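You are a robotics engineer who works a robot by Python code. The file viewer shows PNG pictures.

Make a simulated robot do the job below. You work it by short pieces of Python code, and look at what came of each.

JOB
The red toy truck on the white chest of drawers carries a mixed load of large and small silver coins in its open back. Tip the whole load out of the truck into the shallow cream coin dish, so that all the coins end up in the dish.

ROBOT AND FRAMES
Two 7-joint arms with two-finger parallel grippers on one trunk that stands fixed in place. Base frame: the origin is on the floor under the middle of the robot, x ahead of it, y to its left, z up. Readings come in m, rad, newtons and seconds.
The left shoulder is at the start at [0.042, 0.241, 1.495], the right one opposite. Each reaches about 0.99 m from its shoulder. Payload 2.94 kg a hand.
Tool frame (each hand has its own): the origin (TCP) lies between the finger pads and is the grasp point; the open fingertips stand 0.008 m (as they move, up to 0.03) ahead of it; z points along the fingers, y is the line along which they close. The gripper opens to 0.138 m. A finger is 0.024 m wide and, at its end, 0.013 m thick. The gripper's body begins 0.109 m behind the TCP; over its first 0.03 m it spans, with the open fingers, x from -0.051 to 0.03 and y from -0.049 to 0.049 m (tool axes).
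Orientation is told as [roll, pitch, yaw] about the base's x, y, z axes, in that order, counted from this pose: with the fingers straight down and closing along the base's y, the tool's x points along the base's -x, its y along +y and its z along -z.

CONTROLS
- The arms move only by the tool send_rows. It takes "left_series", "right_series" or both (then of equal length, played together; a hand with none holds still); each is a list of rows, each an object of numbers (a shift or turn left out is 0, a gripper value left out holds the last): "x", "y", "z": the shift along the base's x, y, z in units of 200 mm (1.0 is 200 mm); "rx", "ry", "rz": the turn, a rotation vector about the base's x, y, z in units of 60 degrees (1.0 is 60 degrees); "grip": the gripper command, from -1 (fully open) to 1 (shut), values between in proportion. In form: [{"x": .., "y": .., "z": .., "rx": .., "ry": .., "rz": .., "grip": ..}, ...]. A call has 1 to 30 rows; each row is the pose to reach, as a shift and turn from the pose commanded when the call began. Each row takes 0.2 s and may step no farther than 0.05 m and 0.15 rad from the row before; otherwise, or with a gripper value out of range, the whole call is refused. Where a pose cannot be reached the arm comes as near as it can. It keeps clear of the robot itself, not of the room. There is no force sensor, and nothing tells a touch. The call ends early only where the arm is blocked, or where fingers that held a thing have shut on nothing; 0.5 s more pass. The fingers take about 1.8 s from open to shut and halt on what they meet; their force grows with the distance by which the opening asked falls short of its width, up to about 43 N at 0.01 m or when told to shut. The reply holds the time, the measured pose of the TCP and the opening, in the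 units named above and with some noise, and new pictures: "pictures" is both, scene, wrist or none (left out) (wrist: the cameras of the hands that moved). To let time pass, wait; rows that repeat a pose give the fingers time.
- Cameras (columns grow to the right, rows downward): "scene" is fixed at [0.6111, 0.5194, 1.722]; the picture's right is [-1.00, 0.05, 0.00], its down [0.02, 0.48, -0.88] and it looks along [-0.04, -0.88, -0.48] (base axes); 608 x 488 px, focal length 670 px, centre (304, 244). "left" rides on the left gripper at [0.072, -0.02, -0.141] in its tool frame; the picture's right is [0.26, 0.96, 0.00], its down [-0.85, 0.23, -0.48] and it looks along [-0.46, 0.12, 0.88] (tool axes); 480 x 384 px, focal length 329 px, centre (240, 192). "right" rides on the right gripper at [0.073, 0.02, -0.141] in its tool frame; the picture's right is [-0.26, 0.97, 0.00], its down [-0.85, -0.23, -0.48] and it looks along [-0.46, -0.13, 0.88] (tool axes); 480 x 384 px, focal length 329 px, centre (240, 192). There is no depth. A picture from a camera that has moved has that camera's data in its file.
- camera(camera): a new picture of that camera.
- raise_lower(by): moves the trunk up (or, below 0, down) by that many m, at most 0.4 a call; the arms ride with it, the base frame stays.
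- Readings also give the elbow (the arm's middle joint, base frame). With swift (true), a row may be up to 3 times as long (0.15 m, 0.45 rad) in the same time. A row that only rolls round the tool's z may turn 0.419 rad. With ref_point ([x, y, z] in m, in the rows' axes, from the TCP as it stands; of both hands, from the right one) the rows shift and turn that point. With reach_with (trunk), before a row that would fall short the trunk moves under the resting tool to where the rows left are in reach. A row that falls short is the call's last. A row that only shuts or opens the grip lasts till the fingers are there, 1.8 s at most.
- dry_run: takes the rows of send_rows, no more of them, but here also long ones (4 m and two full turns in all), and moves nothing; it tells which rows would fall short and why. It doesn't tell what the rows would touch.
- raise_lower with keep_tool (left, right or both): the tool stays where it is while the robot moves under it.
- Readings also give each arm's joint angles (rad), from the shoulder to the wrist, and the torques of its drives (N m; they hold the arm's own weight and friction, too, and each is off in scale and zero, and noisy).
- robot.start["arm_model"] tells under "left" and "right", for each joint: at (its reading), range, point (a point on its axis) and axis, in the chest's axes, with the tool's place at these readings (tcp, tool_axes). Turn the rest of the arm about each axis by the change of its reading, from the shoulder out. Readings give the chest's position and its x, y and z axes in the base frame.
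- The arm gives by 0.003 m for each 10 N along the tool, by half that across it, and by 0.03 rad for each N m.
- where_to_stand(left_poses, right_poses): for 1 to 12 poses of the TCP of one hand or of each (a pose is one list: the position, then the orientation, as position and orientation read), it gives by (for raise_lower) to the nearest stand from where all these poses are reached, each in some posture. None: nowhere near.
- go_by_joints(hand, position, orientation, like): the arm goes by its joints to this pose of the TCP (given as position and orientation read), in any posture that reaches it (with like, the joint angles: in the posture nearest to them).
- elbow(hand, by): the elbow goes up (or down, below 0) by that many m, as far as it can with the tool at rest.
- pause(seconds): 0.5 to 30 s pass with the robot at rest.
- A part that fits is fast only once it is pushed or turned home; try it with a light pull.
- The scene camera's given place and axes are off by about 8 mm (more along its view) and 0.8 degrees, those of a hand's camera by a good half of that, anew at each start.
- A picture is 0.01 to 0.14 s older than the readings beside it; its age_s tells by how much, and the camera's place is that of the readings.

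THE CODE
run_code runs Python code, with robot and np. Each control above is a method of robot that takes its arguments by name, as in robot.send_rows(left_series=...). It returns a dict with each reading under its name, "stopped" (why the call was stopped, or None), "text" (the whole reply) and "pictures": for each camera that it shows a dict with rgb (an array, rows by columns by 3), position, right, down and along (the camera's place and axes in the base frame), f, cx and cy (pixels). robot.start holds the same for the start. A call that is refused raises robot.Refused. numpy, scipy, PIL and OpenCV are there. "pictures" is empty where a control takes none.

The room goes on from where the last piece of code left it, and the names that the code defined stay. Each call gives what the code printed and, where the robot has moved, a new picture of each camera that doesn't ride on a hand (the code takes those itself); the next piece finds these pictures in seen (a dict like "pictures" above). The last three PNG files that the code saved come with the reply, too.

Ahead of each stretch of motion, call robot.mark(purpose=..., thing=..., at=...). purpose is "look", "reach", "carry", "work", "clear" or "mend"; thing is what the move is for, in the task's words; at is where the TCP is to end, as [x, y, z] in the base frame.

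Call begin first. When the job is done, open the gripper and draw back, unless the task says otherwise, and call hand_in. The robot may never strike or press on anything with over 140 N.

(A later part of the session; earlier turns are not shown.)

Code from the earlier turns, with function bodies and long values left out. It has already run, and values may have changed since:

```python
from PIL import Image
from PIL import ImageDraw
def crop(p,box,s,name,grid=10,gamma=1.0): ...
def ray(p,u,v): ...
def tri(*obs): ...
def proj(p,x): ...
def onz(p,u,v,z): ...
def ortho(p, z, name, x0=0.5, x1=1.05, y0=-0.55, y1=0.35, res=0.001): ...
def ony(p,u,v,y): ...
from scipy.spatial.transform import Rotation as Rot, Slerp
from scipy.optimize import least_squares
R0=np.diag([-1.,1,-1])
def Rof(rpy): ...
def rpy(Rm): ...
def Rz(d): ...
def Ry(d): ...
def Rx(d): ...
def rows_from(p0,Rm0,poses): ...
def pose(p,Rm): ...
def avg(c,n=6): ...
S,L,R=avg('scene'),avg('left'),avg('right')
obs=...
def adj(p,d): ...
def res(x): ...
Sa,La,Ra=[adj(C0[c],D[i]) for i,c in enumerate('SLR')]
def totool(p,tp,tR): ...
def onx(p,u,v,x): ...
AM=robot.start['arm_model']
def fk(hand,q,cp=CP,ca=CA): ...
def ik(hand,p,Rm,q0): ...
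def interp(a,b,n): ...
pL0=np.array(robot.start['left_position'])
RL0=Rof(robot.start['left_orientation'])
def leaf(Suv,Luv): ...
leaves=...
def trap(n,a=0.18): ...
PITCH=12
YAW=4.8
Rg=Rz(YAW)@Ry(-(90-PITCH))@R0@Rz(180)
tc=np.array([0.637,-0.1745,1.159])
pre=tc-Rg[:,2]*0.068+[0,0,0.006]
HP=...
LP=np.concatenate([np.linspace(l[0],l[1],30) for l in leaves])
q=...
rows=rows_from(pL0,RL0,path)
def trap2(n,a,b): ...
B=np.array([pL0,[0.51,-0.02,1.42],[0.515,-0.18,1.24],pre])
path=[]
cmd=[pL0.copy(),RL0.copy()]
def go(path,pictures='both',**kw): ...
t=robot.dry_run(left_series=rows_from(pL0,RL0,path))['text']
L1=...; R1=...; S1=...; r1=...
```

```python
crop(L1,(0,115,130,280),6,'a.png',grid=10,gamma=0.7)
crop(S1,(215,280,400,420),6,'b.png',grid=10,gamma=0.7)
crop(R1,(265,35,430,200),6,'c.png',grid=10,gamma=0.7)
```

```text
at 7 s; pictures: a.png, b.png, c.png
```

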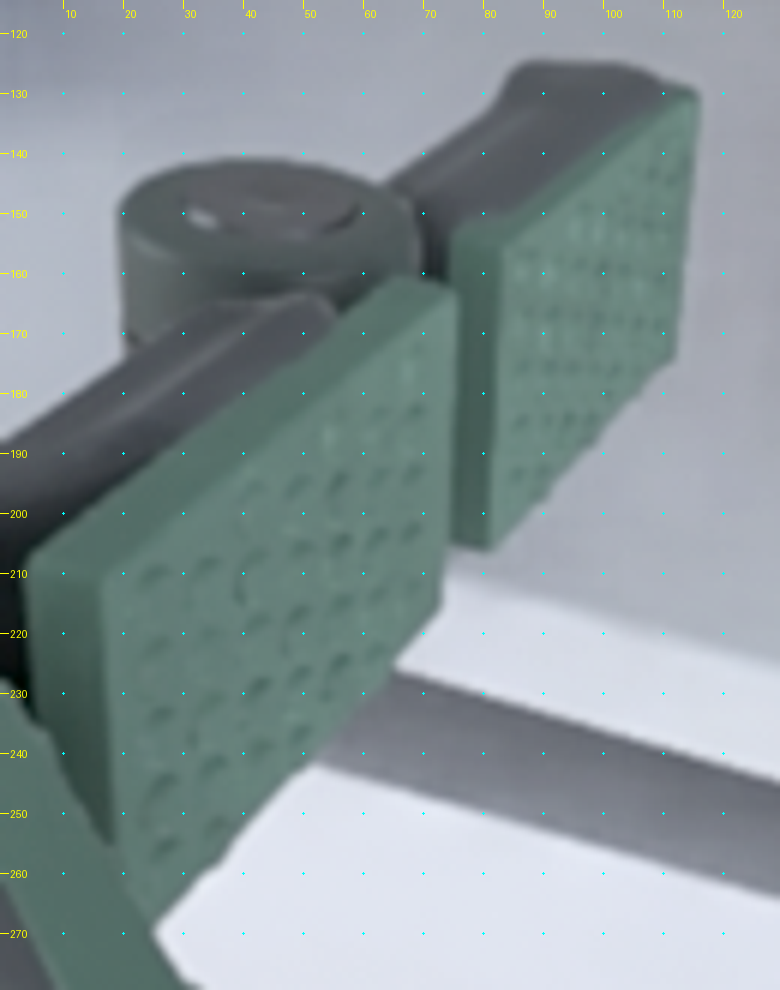

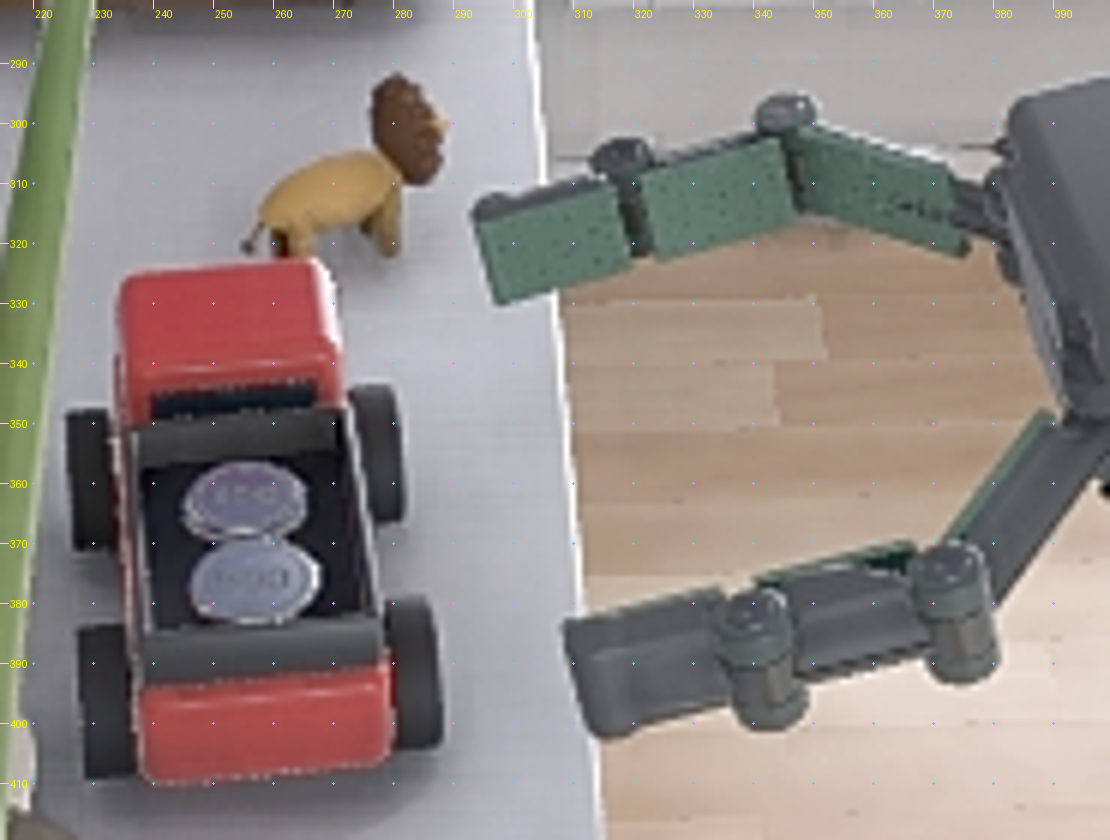

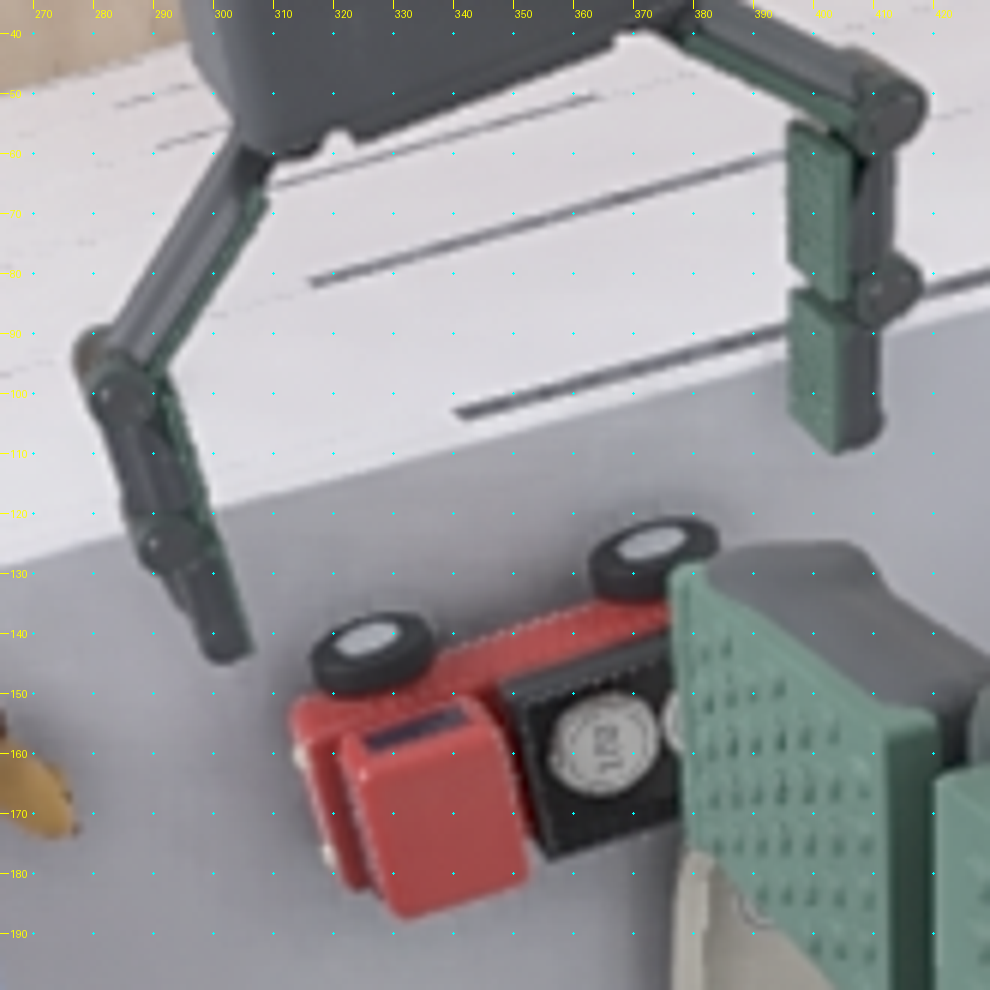

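```python
def rd(n=5):
    rs=[robot.camera(camera='scene') for _ in range(n)]
    if 'left_position' not in rs[0]: return None
    return np.mean([r['left_position'] for r in rs],0),Rot.from_matrix([Rof(r['left_orientation']) for r in rs]).mean().as_matrix()
T1=rd() or (np.array(r1['left_position']),Rof(r1['left_orientation']))
LT=totool(L1,*T1);print({k:LT[k].round(4) for k in('position','right','down','along')})
LT0=totool(L,pL0,RL0);print({k:LT0[k].round(4) for k in('position','right','down','along')})
def fromtool(q,tp,tR):
    p=dict(q);p['position']=tR@q['position']+tp
    for k in('right','down','along'):p[k]=tR@q[k]
    return p
obs2={k:dict(v) for k,v in obs.items() if k[0]!='c' or k.startswith('coin')}
for n,uv in dict(coin100=(242.5,120),coin500=(199.5,108),fhub=(299.5,207.5),rhub=(182,178.5),bfn=(278,139),bff=(276,105),brn=(157.7,107),brf=(176.5,76.7)).items(): obs2[n]['M']=uv
obs2['d500a']=dict(L=(147,142),M=(112.5,71.5));obs2['d100']=dict(L=(125,133.7),M=(146.5,84.3));obs2['d500b']=dict(L=(118.5,154.5),M=(164.7,73))
obs2['winA']=dict(R=(343,154.8),M=(300,137.5));obs2['winB']=dict(R=(326.3,160),M=(342,149.3))
obs2['hoof1']=dict(M=(295,61),R=(353.5,258));obs2['hoof2']=dict(M=(310,65.5),R=(344,260));obs2['hoof3']=dict(M=(238,41.7),R=(391.2,250));
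# pad corners in tool frame: (sx,sy,which z)
fo=[((1,-1,0),dict(M=(116,130),S=(308.3,382.7),R=(403.7,110))),((-1,-1,0),dict(M=(112,174),R=(396,103))),((1,-1,1),dict(M=(83,154.5),R=(404,87.3))),((-1,-1,1),dict(M=(81.3,206.7),R=(396,82.7))),
((1,-1,2),dict(M=(75.7,163),R=(404,84.3))),((-1,-1,2),dict(M=(73,215.5),R=(395.7,77.5))),((1,-1,3),dict(M=(16.7,210),R=(404,58.5))),
((1,1,0),dict(M=(388.7,199.5),S=(293.5,316.5),R=(307,143))),((-1,1,0),dict(M=(368,236),S=(297.3,330.5))),((1,1,1),dict(M=(421,239),S=(316.5,310.5))),((-1,1,1),dict(M=(394,278),S=(319.7,324))),
((1,1,2),dict(M=(427,247.5),S=(321,309))),((-1,1,2),dict(M=(400.5,288),S=(324,323))),((-1,1,3),dict(M=(441.5,358),S=(347,316.5)))]
names=list(obs2)
def cams(D):
    lt=adj(LT,D[1]);l=fromtool(lt,pL0,RL0);l['rgb']=L['rgb']
    return dict(S=adj(S1,D[0]),L=adj(l,D[3]),R=adj(R1,D[2]),M=fromtool(lt,*T1))
C=cams(np.zeros((4,6)))
X0=np.array([tri(*[(C[c],*uv) for c,uv in obs2[n].items()])[0] for n in names])
sig=np.array([[.006]*3+[.009]*3,[.003]*3+[.005]*3,[.003]*3+[.006]*3,[.0007]*3+[.002]*3])
F0=np.array([0.0112,0.069,0.007,-0.026,-0.033,-0.066]);Fs=np.array([0.0006,0.0005,0.001,0.005,0.005,0.005])
def res(x):
    D=x[:24].reshape(4,6);F=x[24:30];X=x[30:].reshape(-1,3);C=cams(D)
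    r=list((D/sig).ravel())+list((F-F0)/Fs)
    for n,xx in zip(names,X):
        for c,uv in obs2[n].items(): r+=list((proj(C[c],xx)-uv)/0.7)
    for (sx,sy,k),o in fo:
        xx=T1[0]+T1[1]@np.array([sx*F[0],sy*F[1],F[2+k]])
        for c,uv in o.items(): r+=list((proj(C[c],xx)-uv)/0.7)
    return np.array(r)
sol=least_squares(res,np.r_[np.zeros(24),F0,X0.ravel()],loss='soft_l1',x_scale=0.001)
D=sol.x[:24].reshape(4,6);print(D.round(4),sol.x[24:30].round(4),sol.cost,np.abs(sol.fun).max())
C=cams(D);LTa=adj(LT,D[1])
XX=dict(zip(names,sol.x[30:].reshape(-1,3)))
for n in names:print(n,XX[n].round(4),(T1[1].T@(XX[n]-T1[0])).round(4))
for a,b in(('fhub','rhub'),('bfn','brn'),('bff','brf')):
    d=XX[b]-XX[a];print(np.degrees(np.arctan2(-d[0],d[1])),np.linalg.norm(d))
print('tool yaw',np.degrees(np.arctan2(T1[1][0,1],-T1[1][1,1])))
```

```text
{'position': array([ 0.0717, -0.0183, -0.1416]), 'right': array([ 0.2621,  0.9651, -0.0026]), 'down': array([-0.8485,  0.2291, -0.477 ]), 'along': array([-0.4598,  0.1271,  0.8788])}
{'position': array([ 0.0747, -0.021 , -0.1425]), 'right': array([ 2.616e-01,  9.652e-01, -2.000e-04]), 'down': array([-0.8499,  0.2303, -0.4738]), 'along': array([-0.4573,  0.124 ,  0.8806])}
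[[-0.0027 -0.0007  0.0021  0.0023 -0.007  -0.0094]
 [-0.0012 -0.0058  0.0005  0.0147  0.0101 -0.0007]
 [ 0.0024  0.001  -0.0036  0.0021 -0.0019  0.0084]
 [ 0.0001  0.0002 -0.0001  0.0008 -0.0005  0.0002]] [ 0.0115  0.0696  0.0067 -0.0268 -0.0332 -0.0667] 35.94655358876522 2.9419204427919112
coin100 [ 0.6369 -0.1645  1.1804] [ 0.0156 -0.0094  0.0664]
coin500 [ 0.6349 -0.1364  1.1802] [ 0.0155 -0.0375  0.0671]
fhub [ 0.604  -0.2145  1.1517] [-0.0201  0.0374  0.0358]
rhub [ 0.5976 -0.1405  1.1516] [-0.0202 -0.0369  0.0362]
bfn [ 0.6158 -0.1877  1.1858] [0.0161 0.0118 0.0427]
bff [ 0.6634 -0.1836  1.1855] [0.0256 0.0121 0.0896]
brn [ 0.6089 -0.1178  1.1862] [ 0.0164 -0.0584  0.0422]
brf [ 0.6571 -0.114   1.186 ] [ 0.0261 -0.0579  0.0895]
frame [ 0.8822 -0.3063  1.3505] [0.2296 0.1541 0.258 ]
d500a [ 0.7249 -0.0384  1.143 ] [-0.0008 -0.1269  0.1712]
d100 [ 0.721  -0.0715  1.1429] [-0.0022 -0.0943  0.1645]
d500b [ 0.7555 -0.0768  1.1436] [ 0.0054 -0.0859  0.1975]
winA [ 0.6169 -0.1996  1.1907] [0.0209 0.0237 0.0418]
winB [ 0.6185 -0.2253  1.1908] [0.0209 0.0495 0.0409]
hoof1 [ 0.8361 -0.1997  1.17  ] [0.0455 0.0438 0.2596]
hoof2 [ 0.8357 -0.2174  1.1706] [0.0456 0.0615 0.2575]
hoof3 [ 0.834  -0.1319  1.1712] [ 0.0475 -0.0238  0.2634]
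4.924579725095833 0.07431640468158118
5.605838041013673 0.07023735341061796
5.194146472094026 0.06994461089919064
tool yaw 5.244210228667787
at 7 s; pictures: none, as the robot has not moved
```

```python
M=C['M'];ty=np.radians(5.1);lat=np.array([np.cos(ty),np.sin(ty),0]);lon=np.array([-np.sin(ty),np.cos(ty),0])
bedc=(XX['bfn']+XX['bff']+XX['brn']+XX['brf'])/4
mid=bedc+lon*(((XX['fhub']+XX['rhub'])/2-bedc)@lon);print('mid',mid)
def onpl(p,u,v,pt,n):
    o,d=ray(p,u,v);return o+d*((pt-o)@n)/(d@n)
def show(n,x): print(n,x.round(4),'truck',np.round([(x-mid)@lat,(x-mid)@lon],4),'tool',(T1[1].T@(x-T1[0])).round(4))
for n,uv,off in (('rear top',(150.7,131),-0.021),('rear bot',(148.8,156),-0.021),('front top',(343.7,181),-0.021),('front bot',(330.5,202),-0.021),('bottom',(240,184.3),-0.024),('bed base',(215,143),-0.0245),('wheel l',(156.3,175),-0.034),('wheel r',(324.5,206),-0.034),('wheel bot',(184,197),-0.034)):
    show(n,onpl(M,*uv,mid+lat*off,lat))
for n,uv in(('hl1',(313.5,160)),('hl2',(318.3,177))): show(n,onz(C['R'],*uv,1.166))
# dish rim: height at which the views agree
for z in (1.15,1.155,1.16,1.165):
    print(z,'L',[onz(C['L'],*uv,z)[:2].tolist() for uv in((120,115),(162.5,155),(125,181.5),(80,120),(73,120))])
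    print('    M',[onz(M,*uv,z)[:2].tolist() for uv in((140,86),(90,49),(180,53.5),(225,83),(233,84))])
ortho(C['L'],1.158,'a.png',0.58,0.88,-0.26,0.06,0.0005);ortho(M,1.158,'b.png',0.58,0.88,-0.26,0.06,0.0005);ortho(C['R'],1.158,'c.png',0.58,0.88,-0.26,0.06,0.0005)
```

```text
mid [ 0.63837226 -0.17417485  1.18587509]
rear top [ 0.6119 -0.1143  1.1678] truck [-0.021  0.062] tool [-0.0009 -0.0617  0.0492]
rear bot [ 0.612  -0.1147  1.1494] truck [-0.021   0.0616] tool [-0.0189 -0.0613  0.053 ]
front top [ 0.623  -0.2378  1.1679] truck [-0.021 -0.062] tool [-0.0008  0.0623  0.0489]
front bot [ 0.6229 -0.2373  1.1491] truck [-0.021  -0.0615] tool [-0.0192  0.0619  0.0527]
bottom [ 0.6144 -0.1752  1.1474] truck [-0.024   0.0011] tool [-0.0215 -0.0008  0.0503]
bed base [ 0.6119 -0.1532  1.1732] truck [-0.0245  0.0232] tool [ 0.0036 -0.0229  0.0446]
wheel l [ 0.5998 -0.1243  1.1465] truck [-0.034   0.0531] tool [-0.0245 -0.0528  0.0409]
wheel r [ 0.6092 -0.2299  1.1546] truck [-0.034  -0.0529] tool [-0.0165  0.0532  0.0389]
wheel bot [ 0.6015 -0.1432  1.1343] truck [-0.034   0.0341] tool [-0.0364 -0.0338  0.0433]
hl1 [ 0.6252 -0.2406  1.166 ] truck [-0.019 -0.065] tool [-0.0023  0.0653  0.0512]
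hl2 [ 0.6567 -0.2377  1.166 ] truck [ 0.0126 -0.0649] tool [0.0042 0.0653 0.0822]
1.15 L [[0.6923, -0.0788], [0.7359, -0.0119], [0.7949, -0.0611], [0.7145, -0.1327], [0.7171, -0.1423]]
    M [[0.6999, -0.0736], [0.7409, -0.0095], [0.8019, -0.0772], [0.762, -0.1357], [0.7659, -0.1433]]
1.155 L [[0.6905, -0.0773], [0.7337, -0.0111], [0.7921, -0.0599], [0.7125, -0.1306], [0.7151, -0.1401]]
    M [[0.6898, -0.0773], [0.7292, -0.0157], [0.7878, -0.0808], [0.7495, -0.1369], [0.7532, -0.1442]]
1.16 L [[0.6888, -0.0758], [0.7314, -0.0104], [0.7892, -0.0586], [0.7105, -0.1286], [0.713, -0.1379]]
    M [[0.6798, -0.081], [0.7175, -0.022], [0.7737, -0.0844], [0.737, -0.1382], [0.7405, -0.1452]]
1.165 L [[0.687, -0.0743], [0.7292, -0.0097], [0.7863, -0.0573], [0.7085, -0.1265], [0.711, -0.1358]]
    M [[0.6697, -0.0847], [0.7058, -0.0282], [0.7596, -0.0879], [0.7245, -0.1394], [0.7279, -0.1462]]
at 7 s; pictures: a.png, b.png, c.png
```

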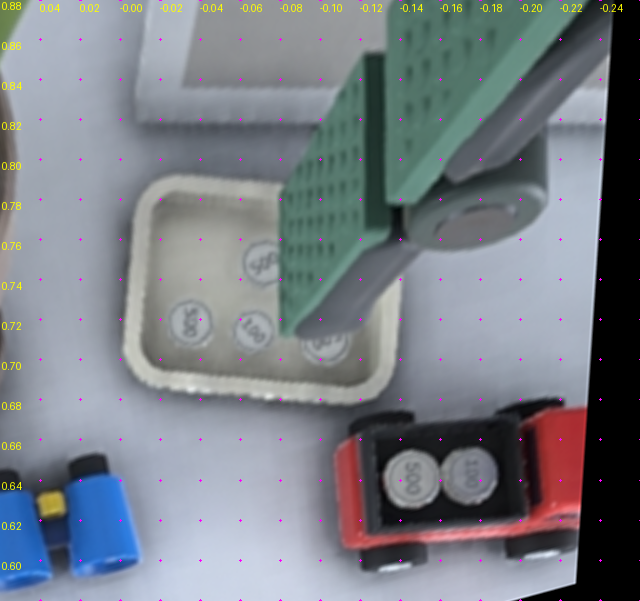

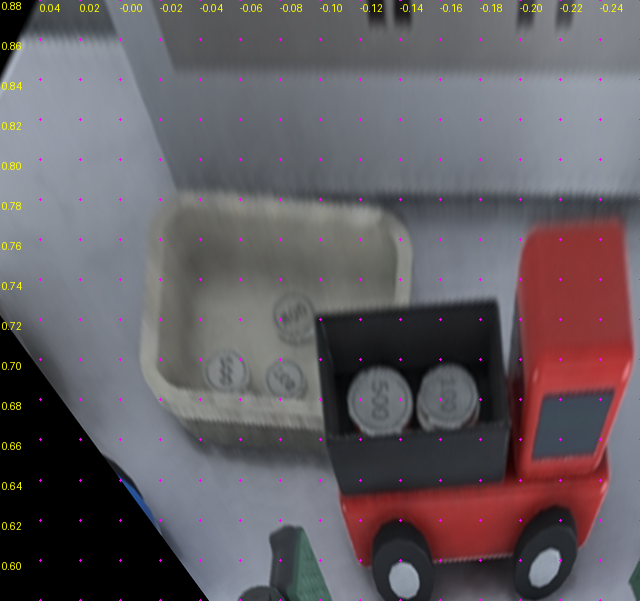

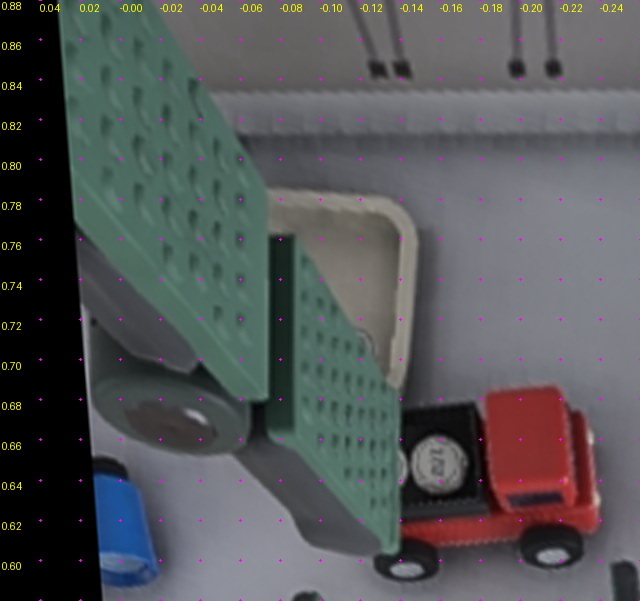

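```python
G=mid+lat*0.006-lon*0.0012;G[2]=1.1585
G=G+(cmd[0]-T1[0]);print(G)
p0=cmd[0].copy()
path=[(p0+(G-p0)*s,Rg,-1) for s in trap2(7,0.3,0.5)]
r2=go(path)
S2,L2,R2=avg('scene',3),avg('left',3),avg('right',3)
crop(L2,(0,0,480,384),2,'a.png',grid=40,gamma=0.8);crop(R2,(260,80,420,230),6,'b.png',grid=20,gamma=0.8);crop(S2,(200,280,380,430),6,'c.png',grid=20,gamma=0.8)
```

```text
[ 0.64537442 -0.17480249  1.15883799]
stopped None pos [0.645, -0.1755, 1.1573] cmd [ 0.6454 -0.1748  1.1588] roterr [ 0.09 -0.09 -0.02] gap 0.138 q [1.655, -0.129, -2.218, 1.335, 0.513, -1.517, -0.625] elbow [0.3725, 0.0703, 1.4488] tq [23.72, 7.24, 4.95, -3.41, -0.93, -1.18, -0.11] chest [0.0005, -0.0004, 1.4711]
at 9 s; pictures: scene, a.png, b.png, c.png
```

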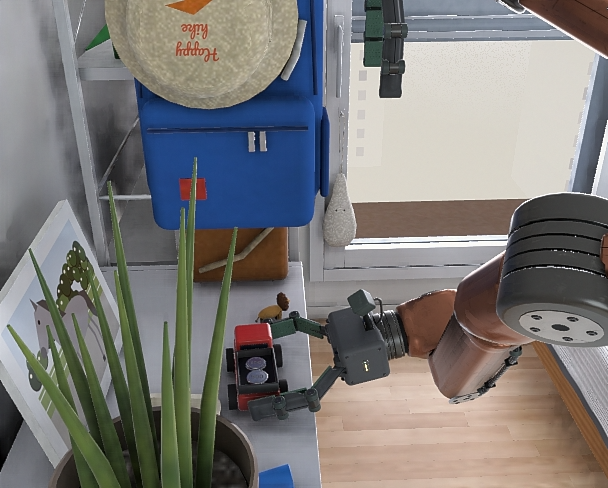

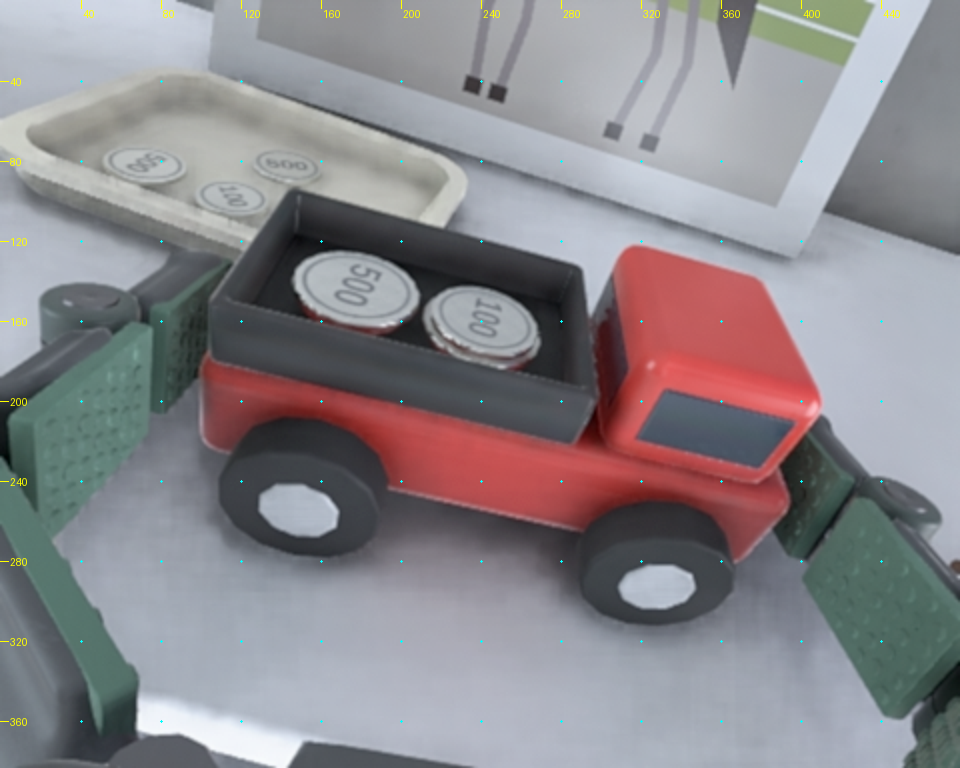

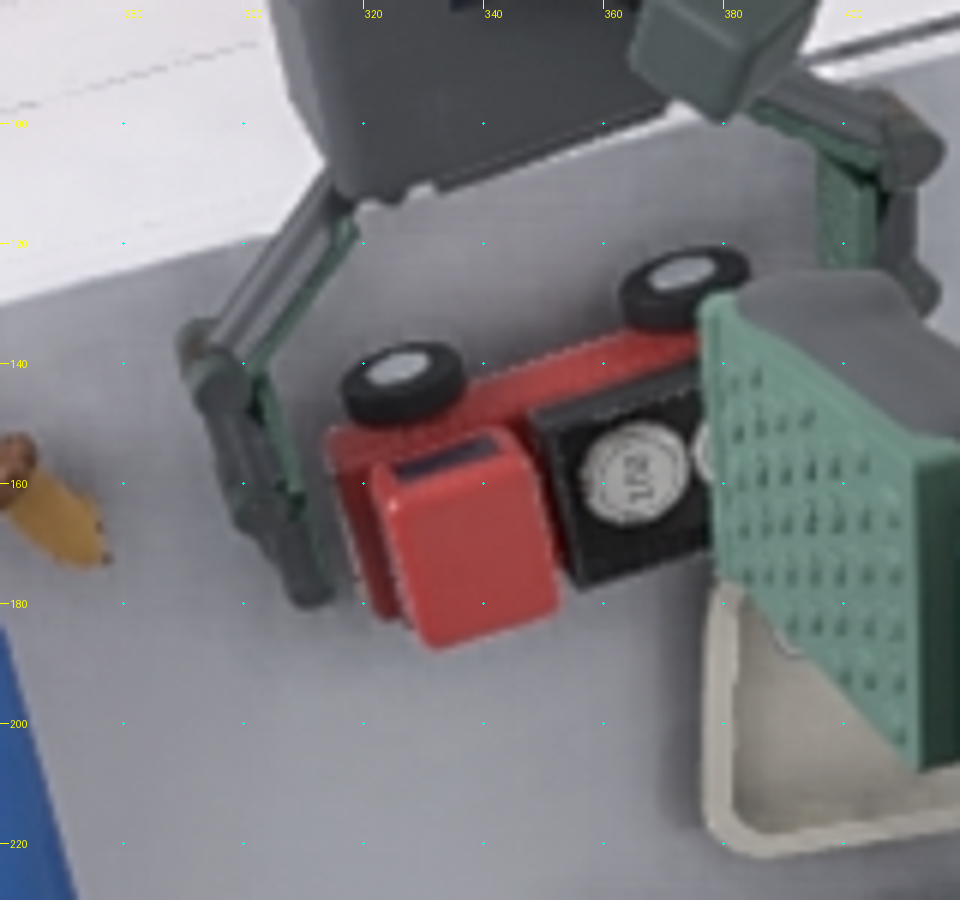

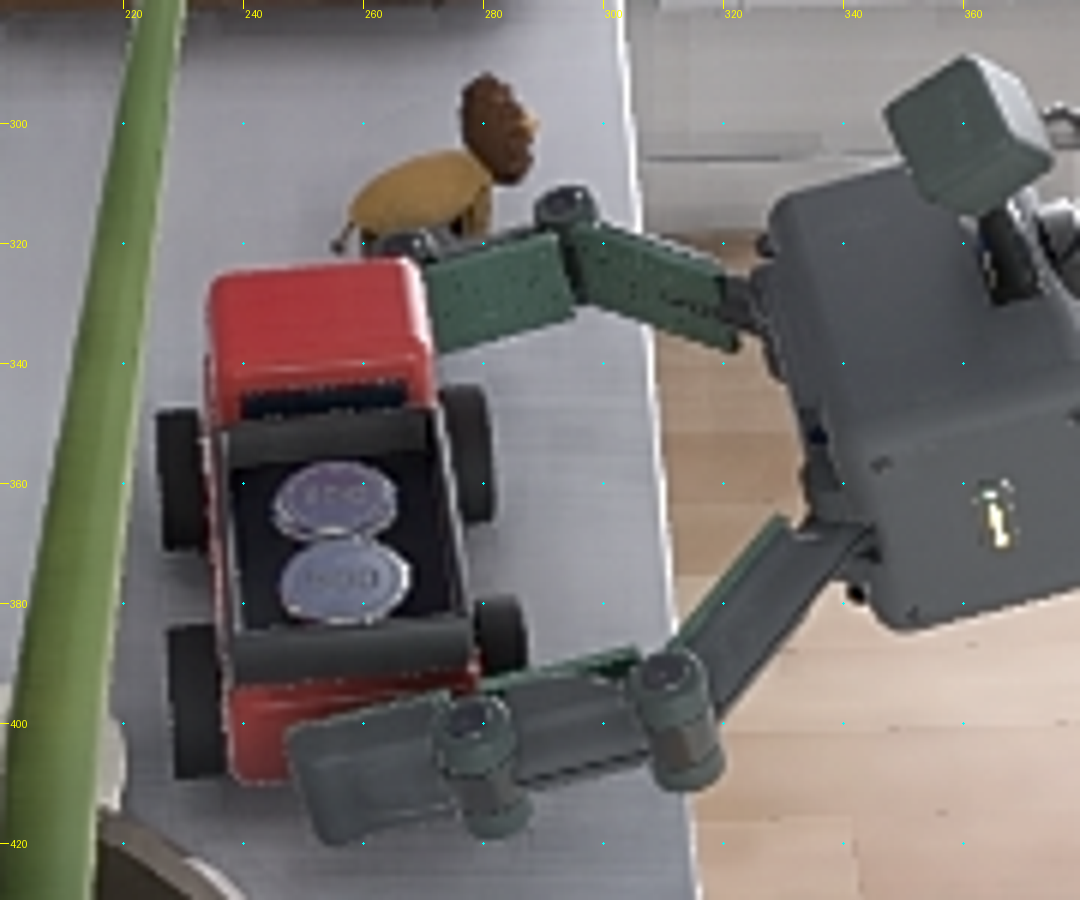

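```python
GR=-0.64
r3=go([(G,Rg,GR)])
S3,L3,R3=avg('scene',3),avg('left',3),avg('right',3)
crop(L3,(0,0,480,384),2,'a.png',grid=40,gamma=0.8);crop(L3,(130,110,290,200),7,'b.png',grid=20,gamma=0.8);crop(S3,(200,280,380,430),6,'c.png',grid=20,gamma=0.8)
```

```text
stopped None pos [0.6451, -0.175, 1.1578] cmd [ 0.6454 -0.1748  1.1588] roterr [ 0.11 -0.09  0.04] gap 0.1248 q [1.656, -0.127, -2.218, 1.337, 0.513, -1.517, -0.627] elbow [0.3726, 0.07, 1.4501] tq [23.77, 7.06, 5.87, -2.41, -0.79, -0.85, -0.12] chest [0.0004, -0.0003, 1.4711]
at 10 s; pictures: scene, a.png, b.png, c.png
```

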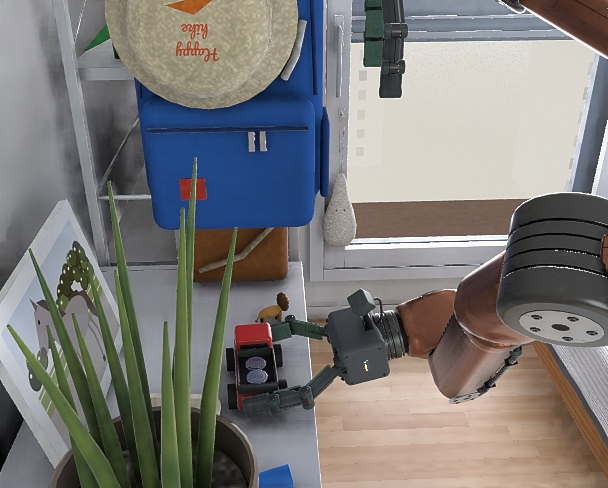

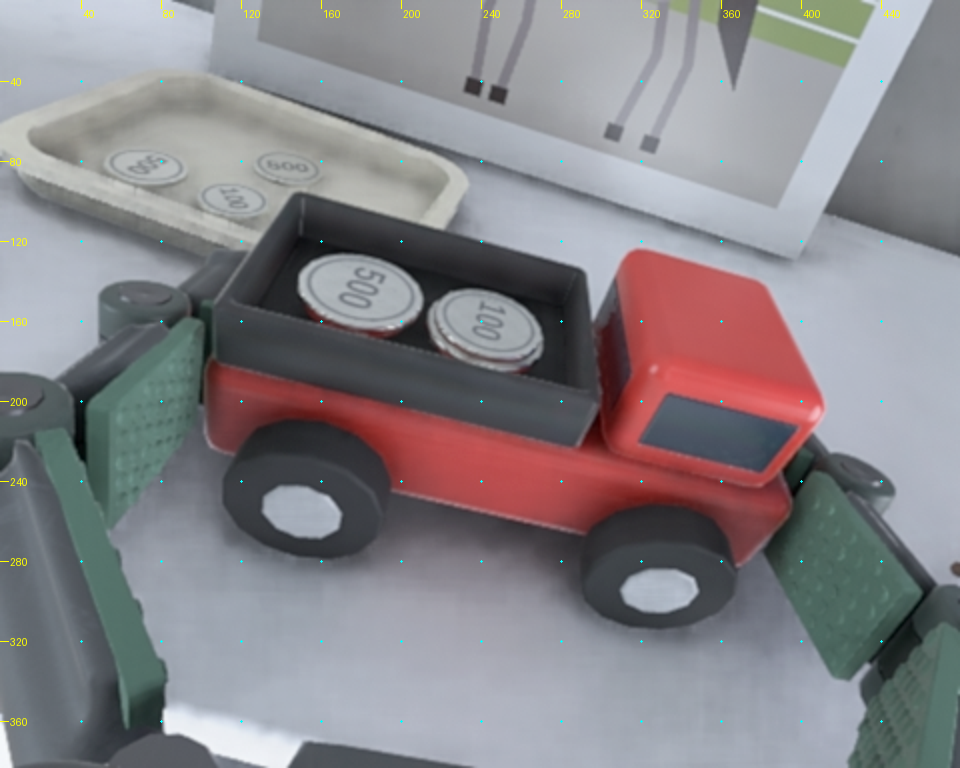

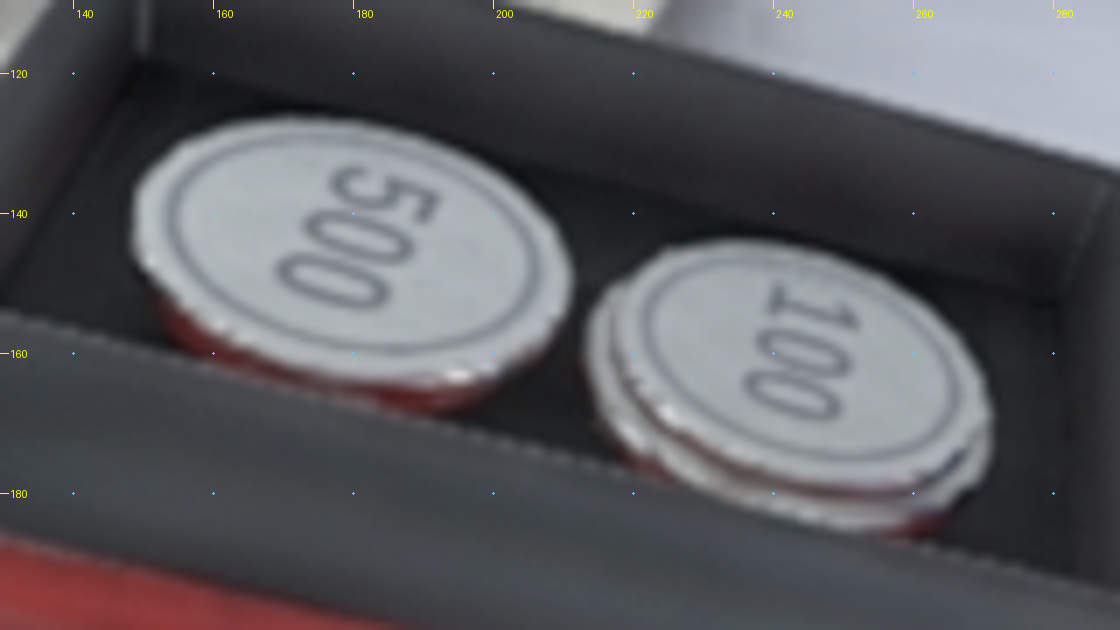

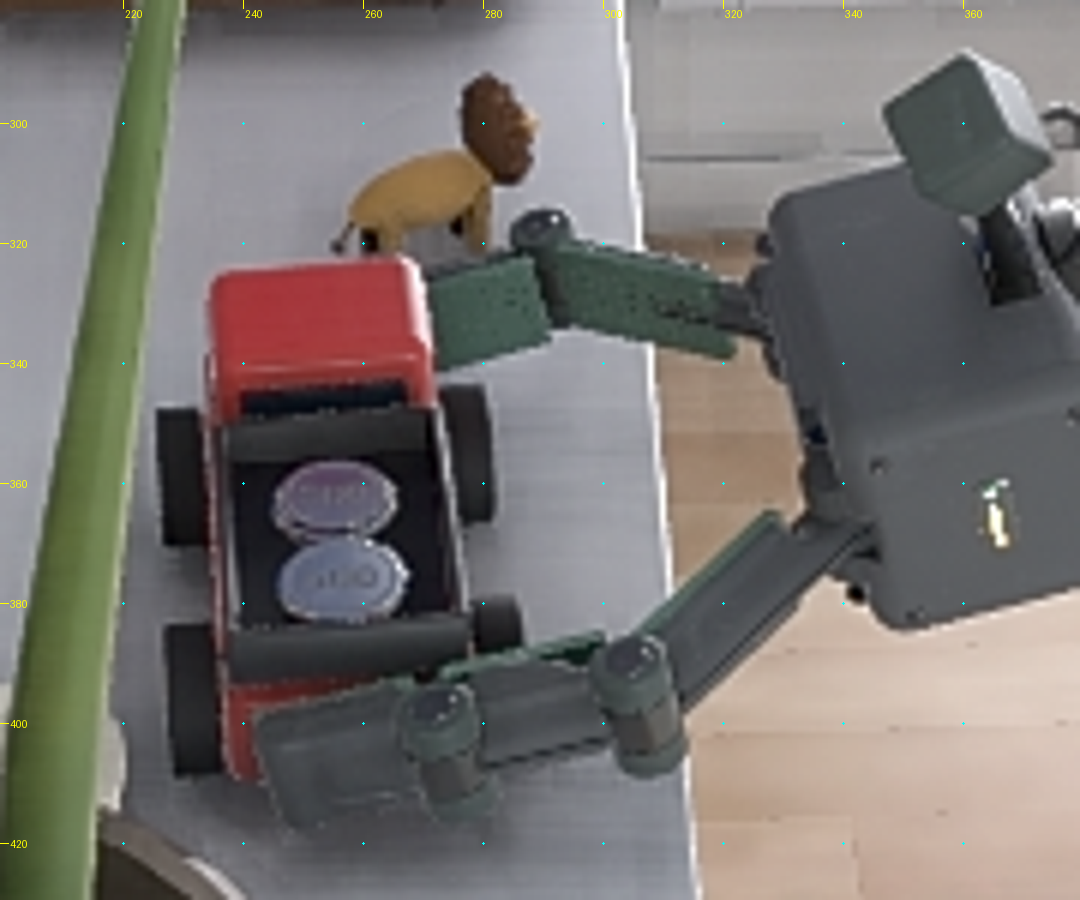

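```python
up=np.array([0,0,1.]);m0=np.r_[mid[:2],0]
Gm=G-(np.array([0.5707,-0.1801,1.1791])-T1[0])   # grasp TCP in the fitted frame
off=G-Gm
def tk(a,b,z): return Rg.T@(m0+lat*a+lon*b+up*z-Gm)
pts=[tk(a,b,z) for a in np.linspace(-.025,.025,6) for b in np.linspace(-.063,.062,12) for z in (1.146,1.172,1.186)]
pts+=[tk(a,b+0.0165*np.cos(t),1.1515+0.0165*np.sin(t)) for a in(-.036,-.027,.027,.036) for b in(-.037,.037) for t in np.linspace(0,6.28,16)]
for sy in(1,-1):
    for x in(-.013,0,.013):
        pts+=[np.array([x,sy*y,z]) for y in(.0625,.077) for z in np.linspace(0.014,-0.065,12)]
        pts+=[np.array([x,sy*(.0735+.0085*np.cos(t)),z+.0085*np.sin(t)]) for z in(-.024,-.064) for t in np.linspace(0,6.28,10)]
        pts+=[np.array([x,sy*(.078-.036*t),-.068-.05*t]) for t in np.linspace(0,1,6)]
pts+=[np.array([x,y,z]) for x in(-.051,.03) for y in(-.049,.049) for z in(-.109,-.17)]+[np.array([.09,y,z]) for y in(-.038,0) for z in(-.14,-.17)]
pts=np.array(pts);LIP=tk(0,0.060,1.186);print('lip',LIP)
dc=np.array([0.739,-0.075]);da=np.radians(-4)
def hmap(W):
    d=W[:,:2]-dc;a=np.abs(d@[np.cos(da),np.sin(da)]);b=np.abs(d@[-np.sin(da),np.cos(da)])
    h=np.full(len(W),1.135)
    h[(a<0.062)&(b<0.076)]=1.157
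    h[(a<0.036)&(b<0.05)]=1.148
    h[(W[:,0]>0.58)&(W[:,0]<0.67)&(W[:,1]>-0.015)&(W[:,1]<0.09)]=1.175
    return h
def Rp(th,yaw,e=PITCH): return Rz(yaw)@Ry(-(90-e))@R0@Rz(180-th)
def minlip(th,yaw,xy,m=0.007):
    Rm=Rp(th,yaw);W=(pts-LIP)@Rm.T+np.r_[xy,0]
    return (hmap(W)+m-W[:,2]).max()
for th in range(0,151,10): print(th,round(minlip(th,0,[0.737,-0.092]),4))
```

```text
lip [ 0.02554324 -0.06113523 -0.01191347]
0 1.2149
10 1.2106
20 1.2058
30 1.2008
40 1.1992
50 1.1965
60 1.1927
70 1.1879
80 1.1912
90 1.1849
100 1.1781
110 1.1711
120 1.1677
130 1.1649
140 1.1653
150 1.1801
at 10 s; pictures: none, as the robot has not moved
```

```python
def bez(B,s): return (1-s)**3*B[0]+3*(1-s)**2*s*B[1]+3*(1-s)*s*s*B[2]+s**3*B[3]
def frml(lip,th,yaw):
    Rm=Rp(th,yaw);return (np.array(lip)-Rm@LIP+off,Rm,GR)
def clear(q):
    W=pts@q[1].T+q[0]-off;return (W[:,2]-hmap(W)).min()
lip0=Gm+Rg@LIP
B=np.array([lip0,lip0+[-0.006,0,0.062],[0.70,-0.10,1.235],[0.737,-0.094,1.213]])
carry=[frml(bez(B,s),15*max(0,(s-0.4)/0.6)**1.5,YAW*(1-max(0,(s-0.2)/0.8))) for s in trap2(13,0.3,0.3)]
print([round(clear(q),3) for q in carry])
ths=np.r_[15+np.cumsum([2.5,5,7,7.5,7.5,7.5,7,6,5.5,5,4.5,4,4,4,4,4,4,4,4,4,4,4,3,2,1])];print(ths)
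def lipat(th): return [0.737,np.interp(th,[15,90,130],[-0.094,-0.092,-0.086]),np.interp(th,[15,35,80,90,100,110,140],[1.213,1.203,1.192,1.186,1.180,1.177,1.177])]
pour=[frml(lipat(t),t,0) for t in ths]
print([round(clear(q),3) for q in pour])
t=robot.dry_run(left_series=rows_from(cmd[0],cmd[1],carry+pour[::2]))['text'];print(t)
if 'every row' in t and min(clear(q) for q in carry[3:])>0.006:
    robot.mark(purpose='carry',thing='red toy truck',at=[float(a) for a in carry[-1][0].round(3)])
    r4=go(carry)
    S4,L4,R4=avg('scene',3),avg('left',3),avg('right',3)
    crop(L4,(0,0,480,384),2,'a.png',grid=40,gamma=0.8);crop(R4,(280,100,480,270),5,'b.png',grid=20,gamma=0.8);crop(S4,(120,280,340,450),5,'c.png',grid=20,gamma=0.8)
```

```text
[np.float64(-0.001), np.float64(0.006), np.float64(0.0), np.float64(0.009), np.float64(0.018), np.float64(0.022), np.float64(0.024), np.float64(0.024), np.float64(0.021), np.float64(0.018), np.float64(0.015), np.float64(0.012), np.float64(0.012)]
[ 17.5  22.5  29.5  37.   44.5  52.   59.   65.   70.5  75.5  80.   84.
  88.   92.   96.  100.  104.  108.  112.  116.  120.  124.  127.  129.
 130. ]
[np.float64(0.012), np.float64(0.012), np.float64(0.012), np.float64(0.01), np.float64(0.01), np.float64(0.01), np.float64(0.011), np.float64(0.012), np.float64(0.014), np.float64(0.009), np.float64(0.008), np.float64(0.008), np.float64(0.008), np.float64(0.008), np.float64(0.009), np.float64(0.009), np.float64(0.01), np.float64(0.012), np.float64(0.014), np.float64(0.015), np.float64(0.016), np.float64(0.018), np.float64(0.019), np.float64(0.019), np.float64(0.019)]
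every row is in reach
stopped None pos [0.7469, -0.1599, 1.203] cmd [ 0.7477 -0.1597  1.2022] roterr [-0.01  0.18 -0.2 ] gap 0.1248 q [1.641, 0.012, -2.176, 1.19, 0.367, -1.236, -0.492] elbow [0.3935, 0.1143, 1.4629] tq [29.68, 9.64, 6.17, -4.7, -0.96, -1.59, -0.12] chest [0.0012, -0.001, 1.4708]
at 14 s; pictures: scene, a.png, b.png, c.png
```

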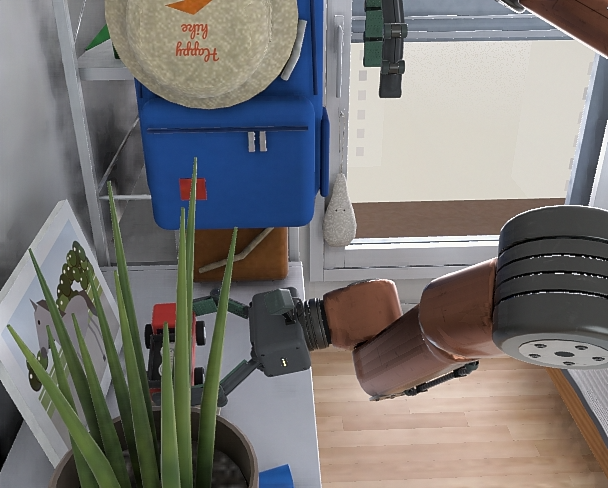

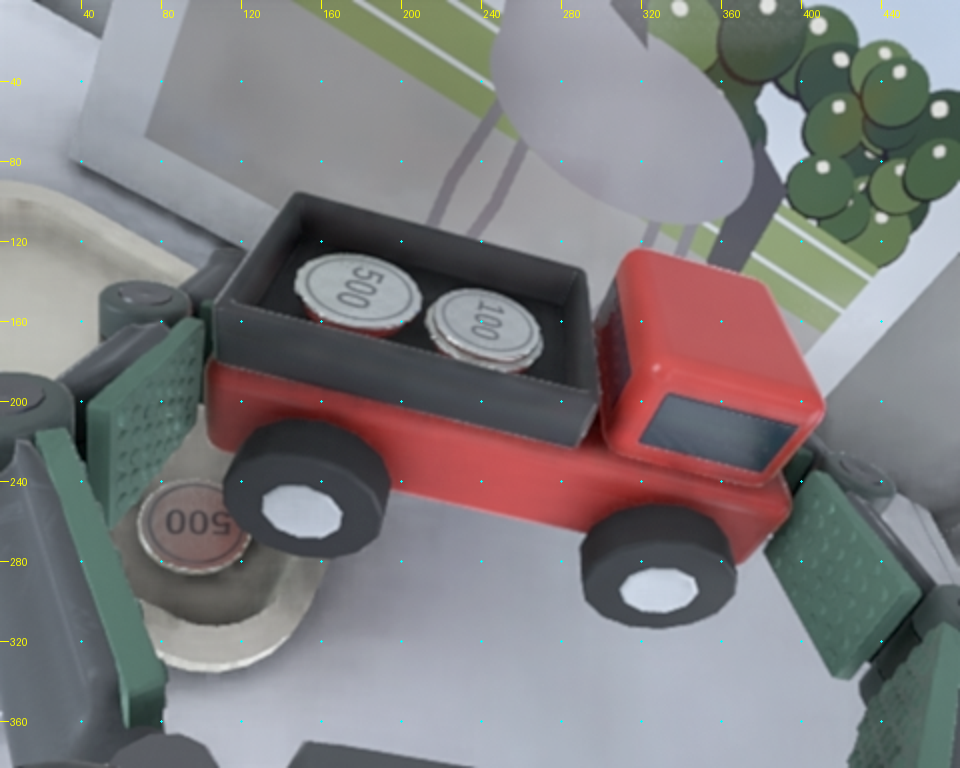

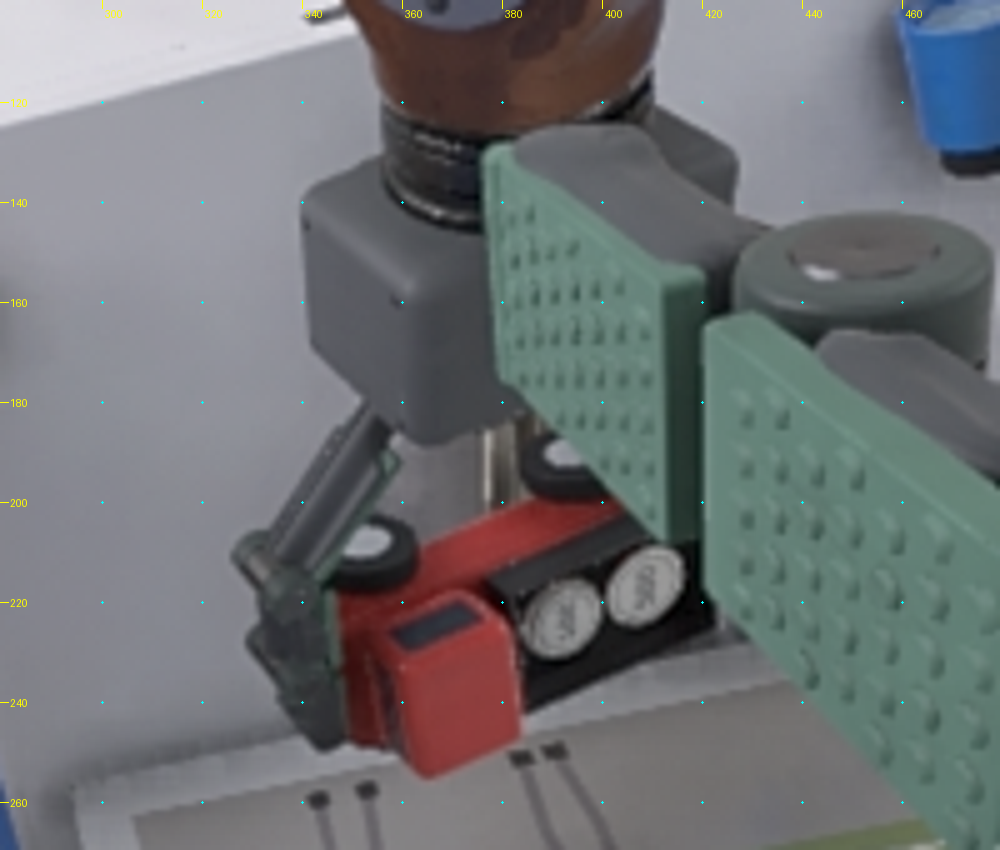

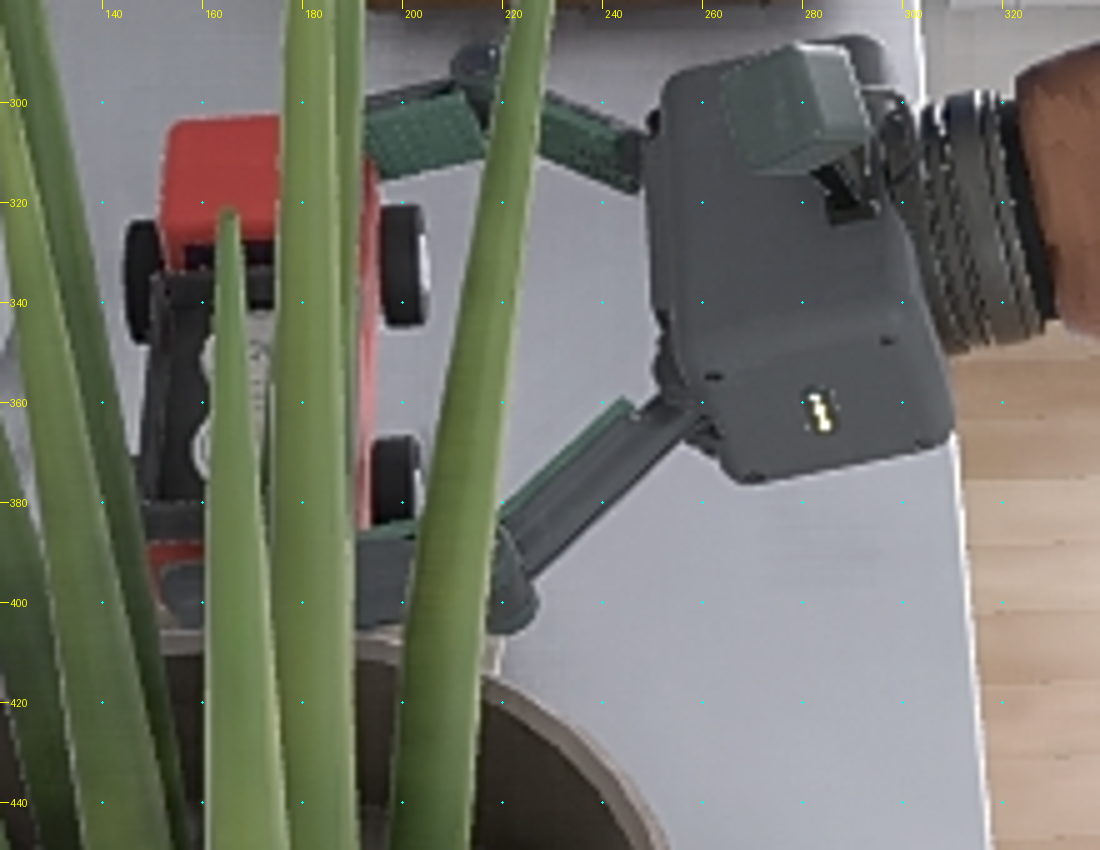

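```python
def lcam(rgb):
    p=fromtool(LTa,cmd[0]-off,cmd[1]);p['rgb']=rgb;return p
M4=lcam(L4['rgb'])
def rim(a,b,r,z):
    out=[]
    for k,(sx,sy) in enumerate(((1,1),(-1,1),(-1,-1),(1,-1))):
        for t in np.linspace(k*np.pi/2,(k+1)*np.pi/2,8): out.append([sx*(a-r)+r*np.cos(t),sy*(b-r)+r*np.sin(t)])
    out=np.array(out+out[:1])@np.array([[np.cos(da),np.sin(da)],[-np.sin(da),np.cos(da)]])+dc
    return np.c_[out,np.full(len(out),z)]
def over(p,name,s=2):
    im=Image.fromarray(p['rgb']);im=im.resize((im.width*s,im.height*s),Image.BICUBIC);d=ImageDraw.Draw(im)
    for c in (rim(.0565,.069,.022,1.155),rim(.048,.061,.014,1.155)):
        d.line([tuple((proj(p,x)+.5)*s) for x in c],fill=(255,0,255))
    im.save(name)
over(M4,'a.png');over(M,'b.png');over(C['L'],'c.png')
```

```text
at 14 s; pictures: a.png, b.png, c.png
```

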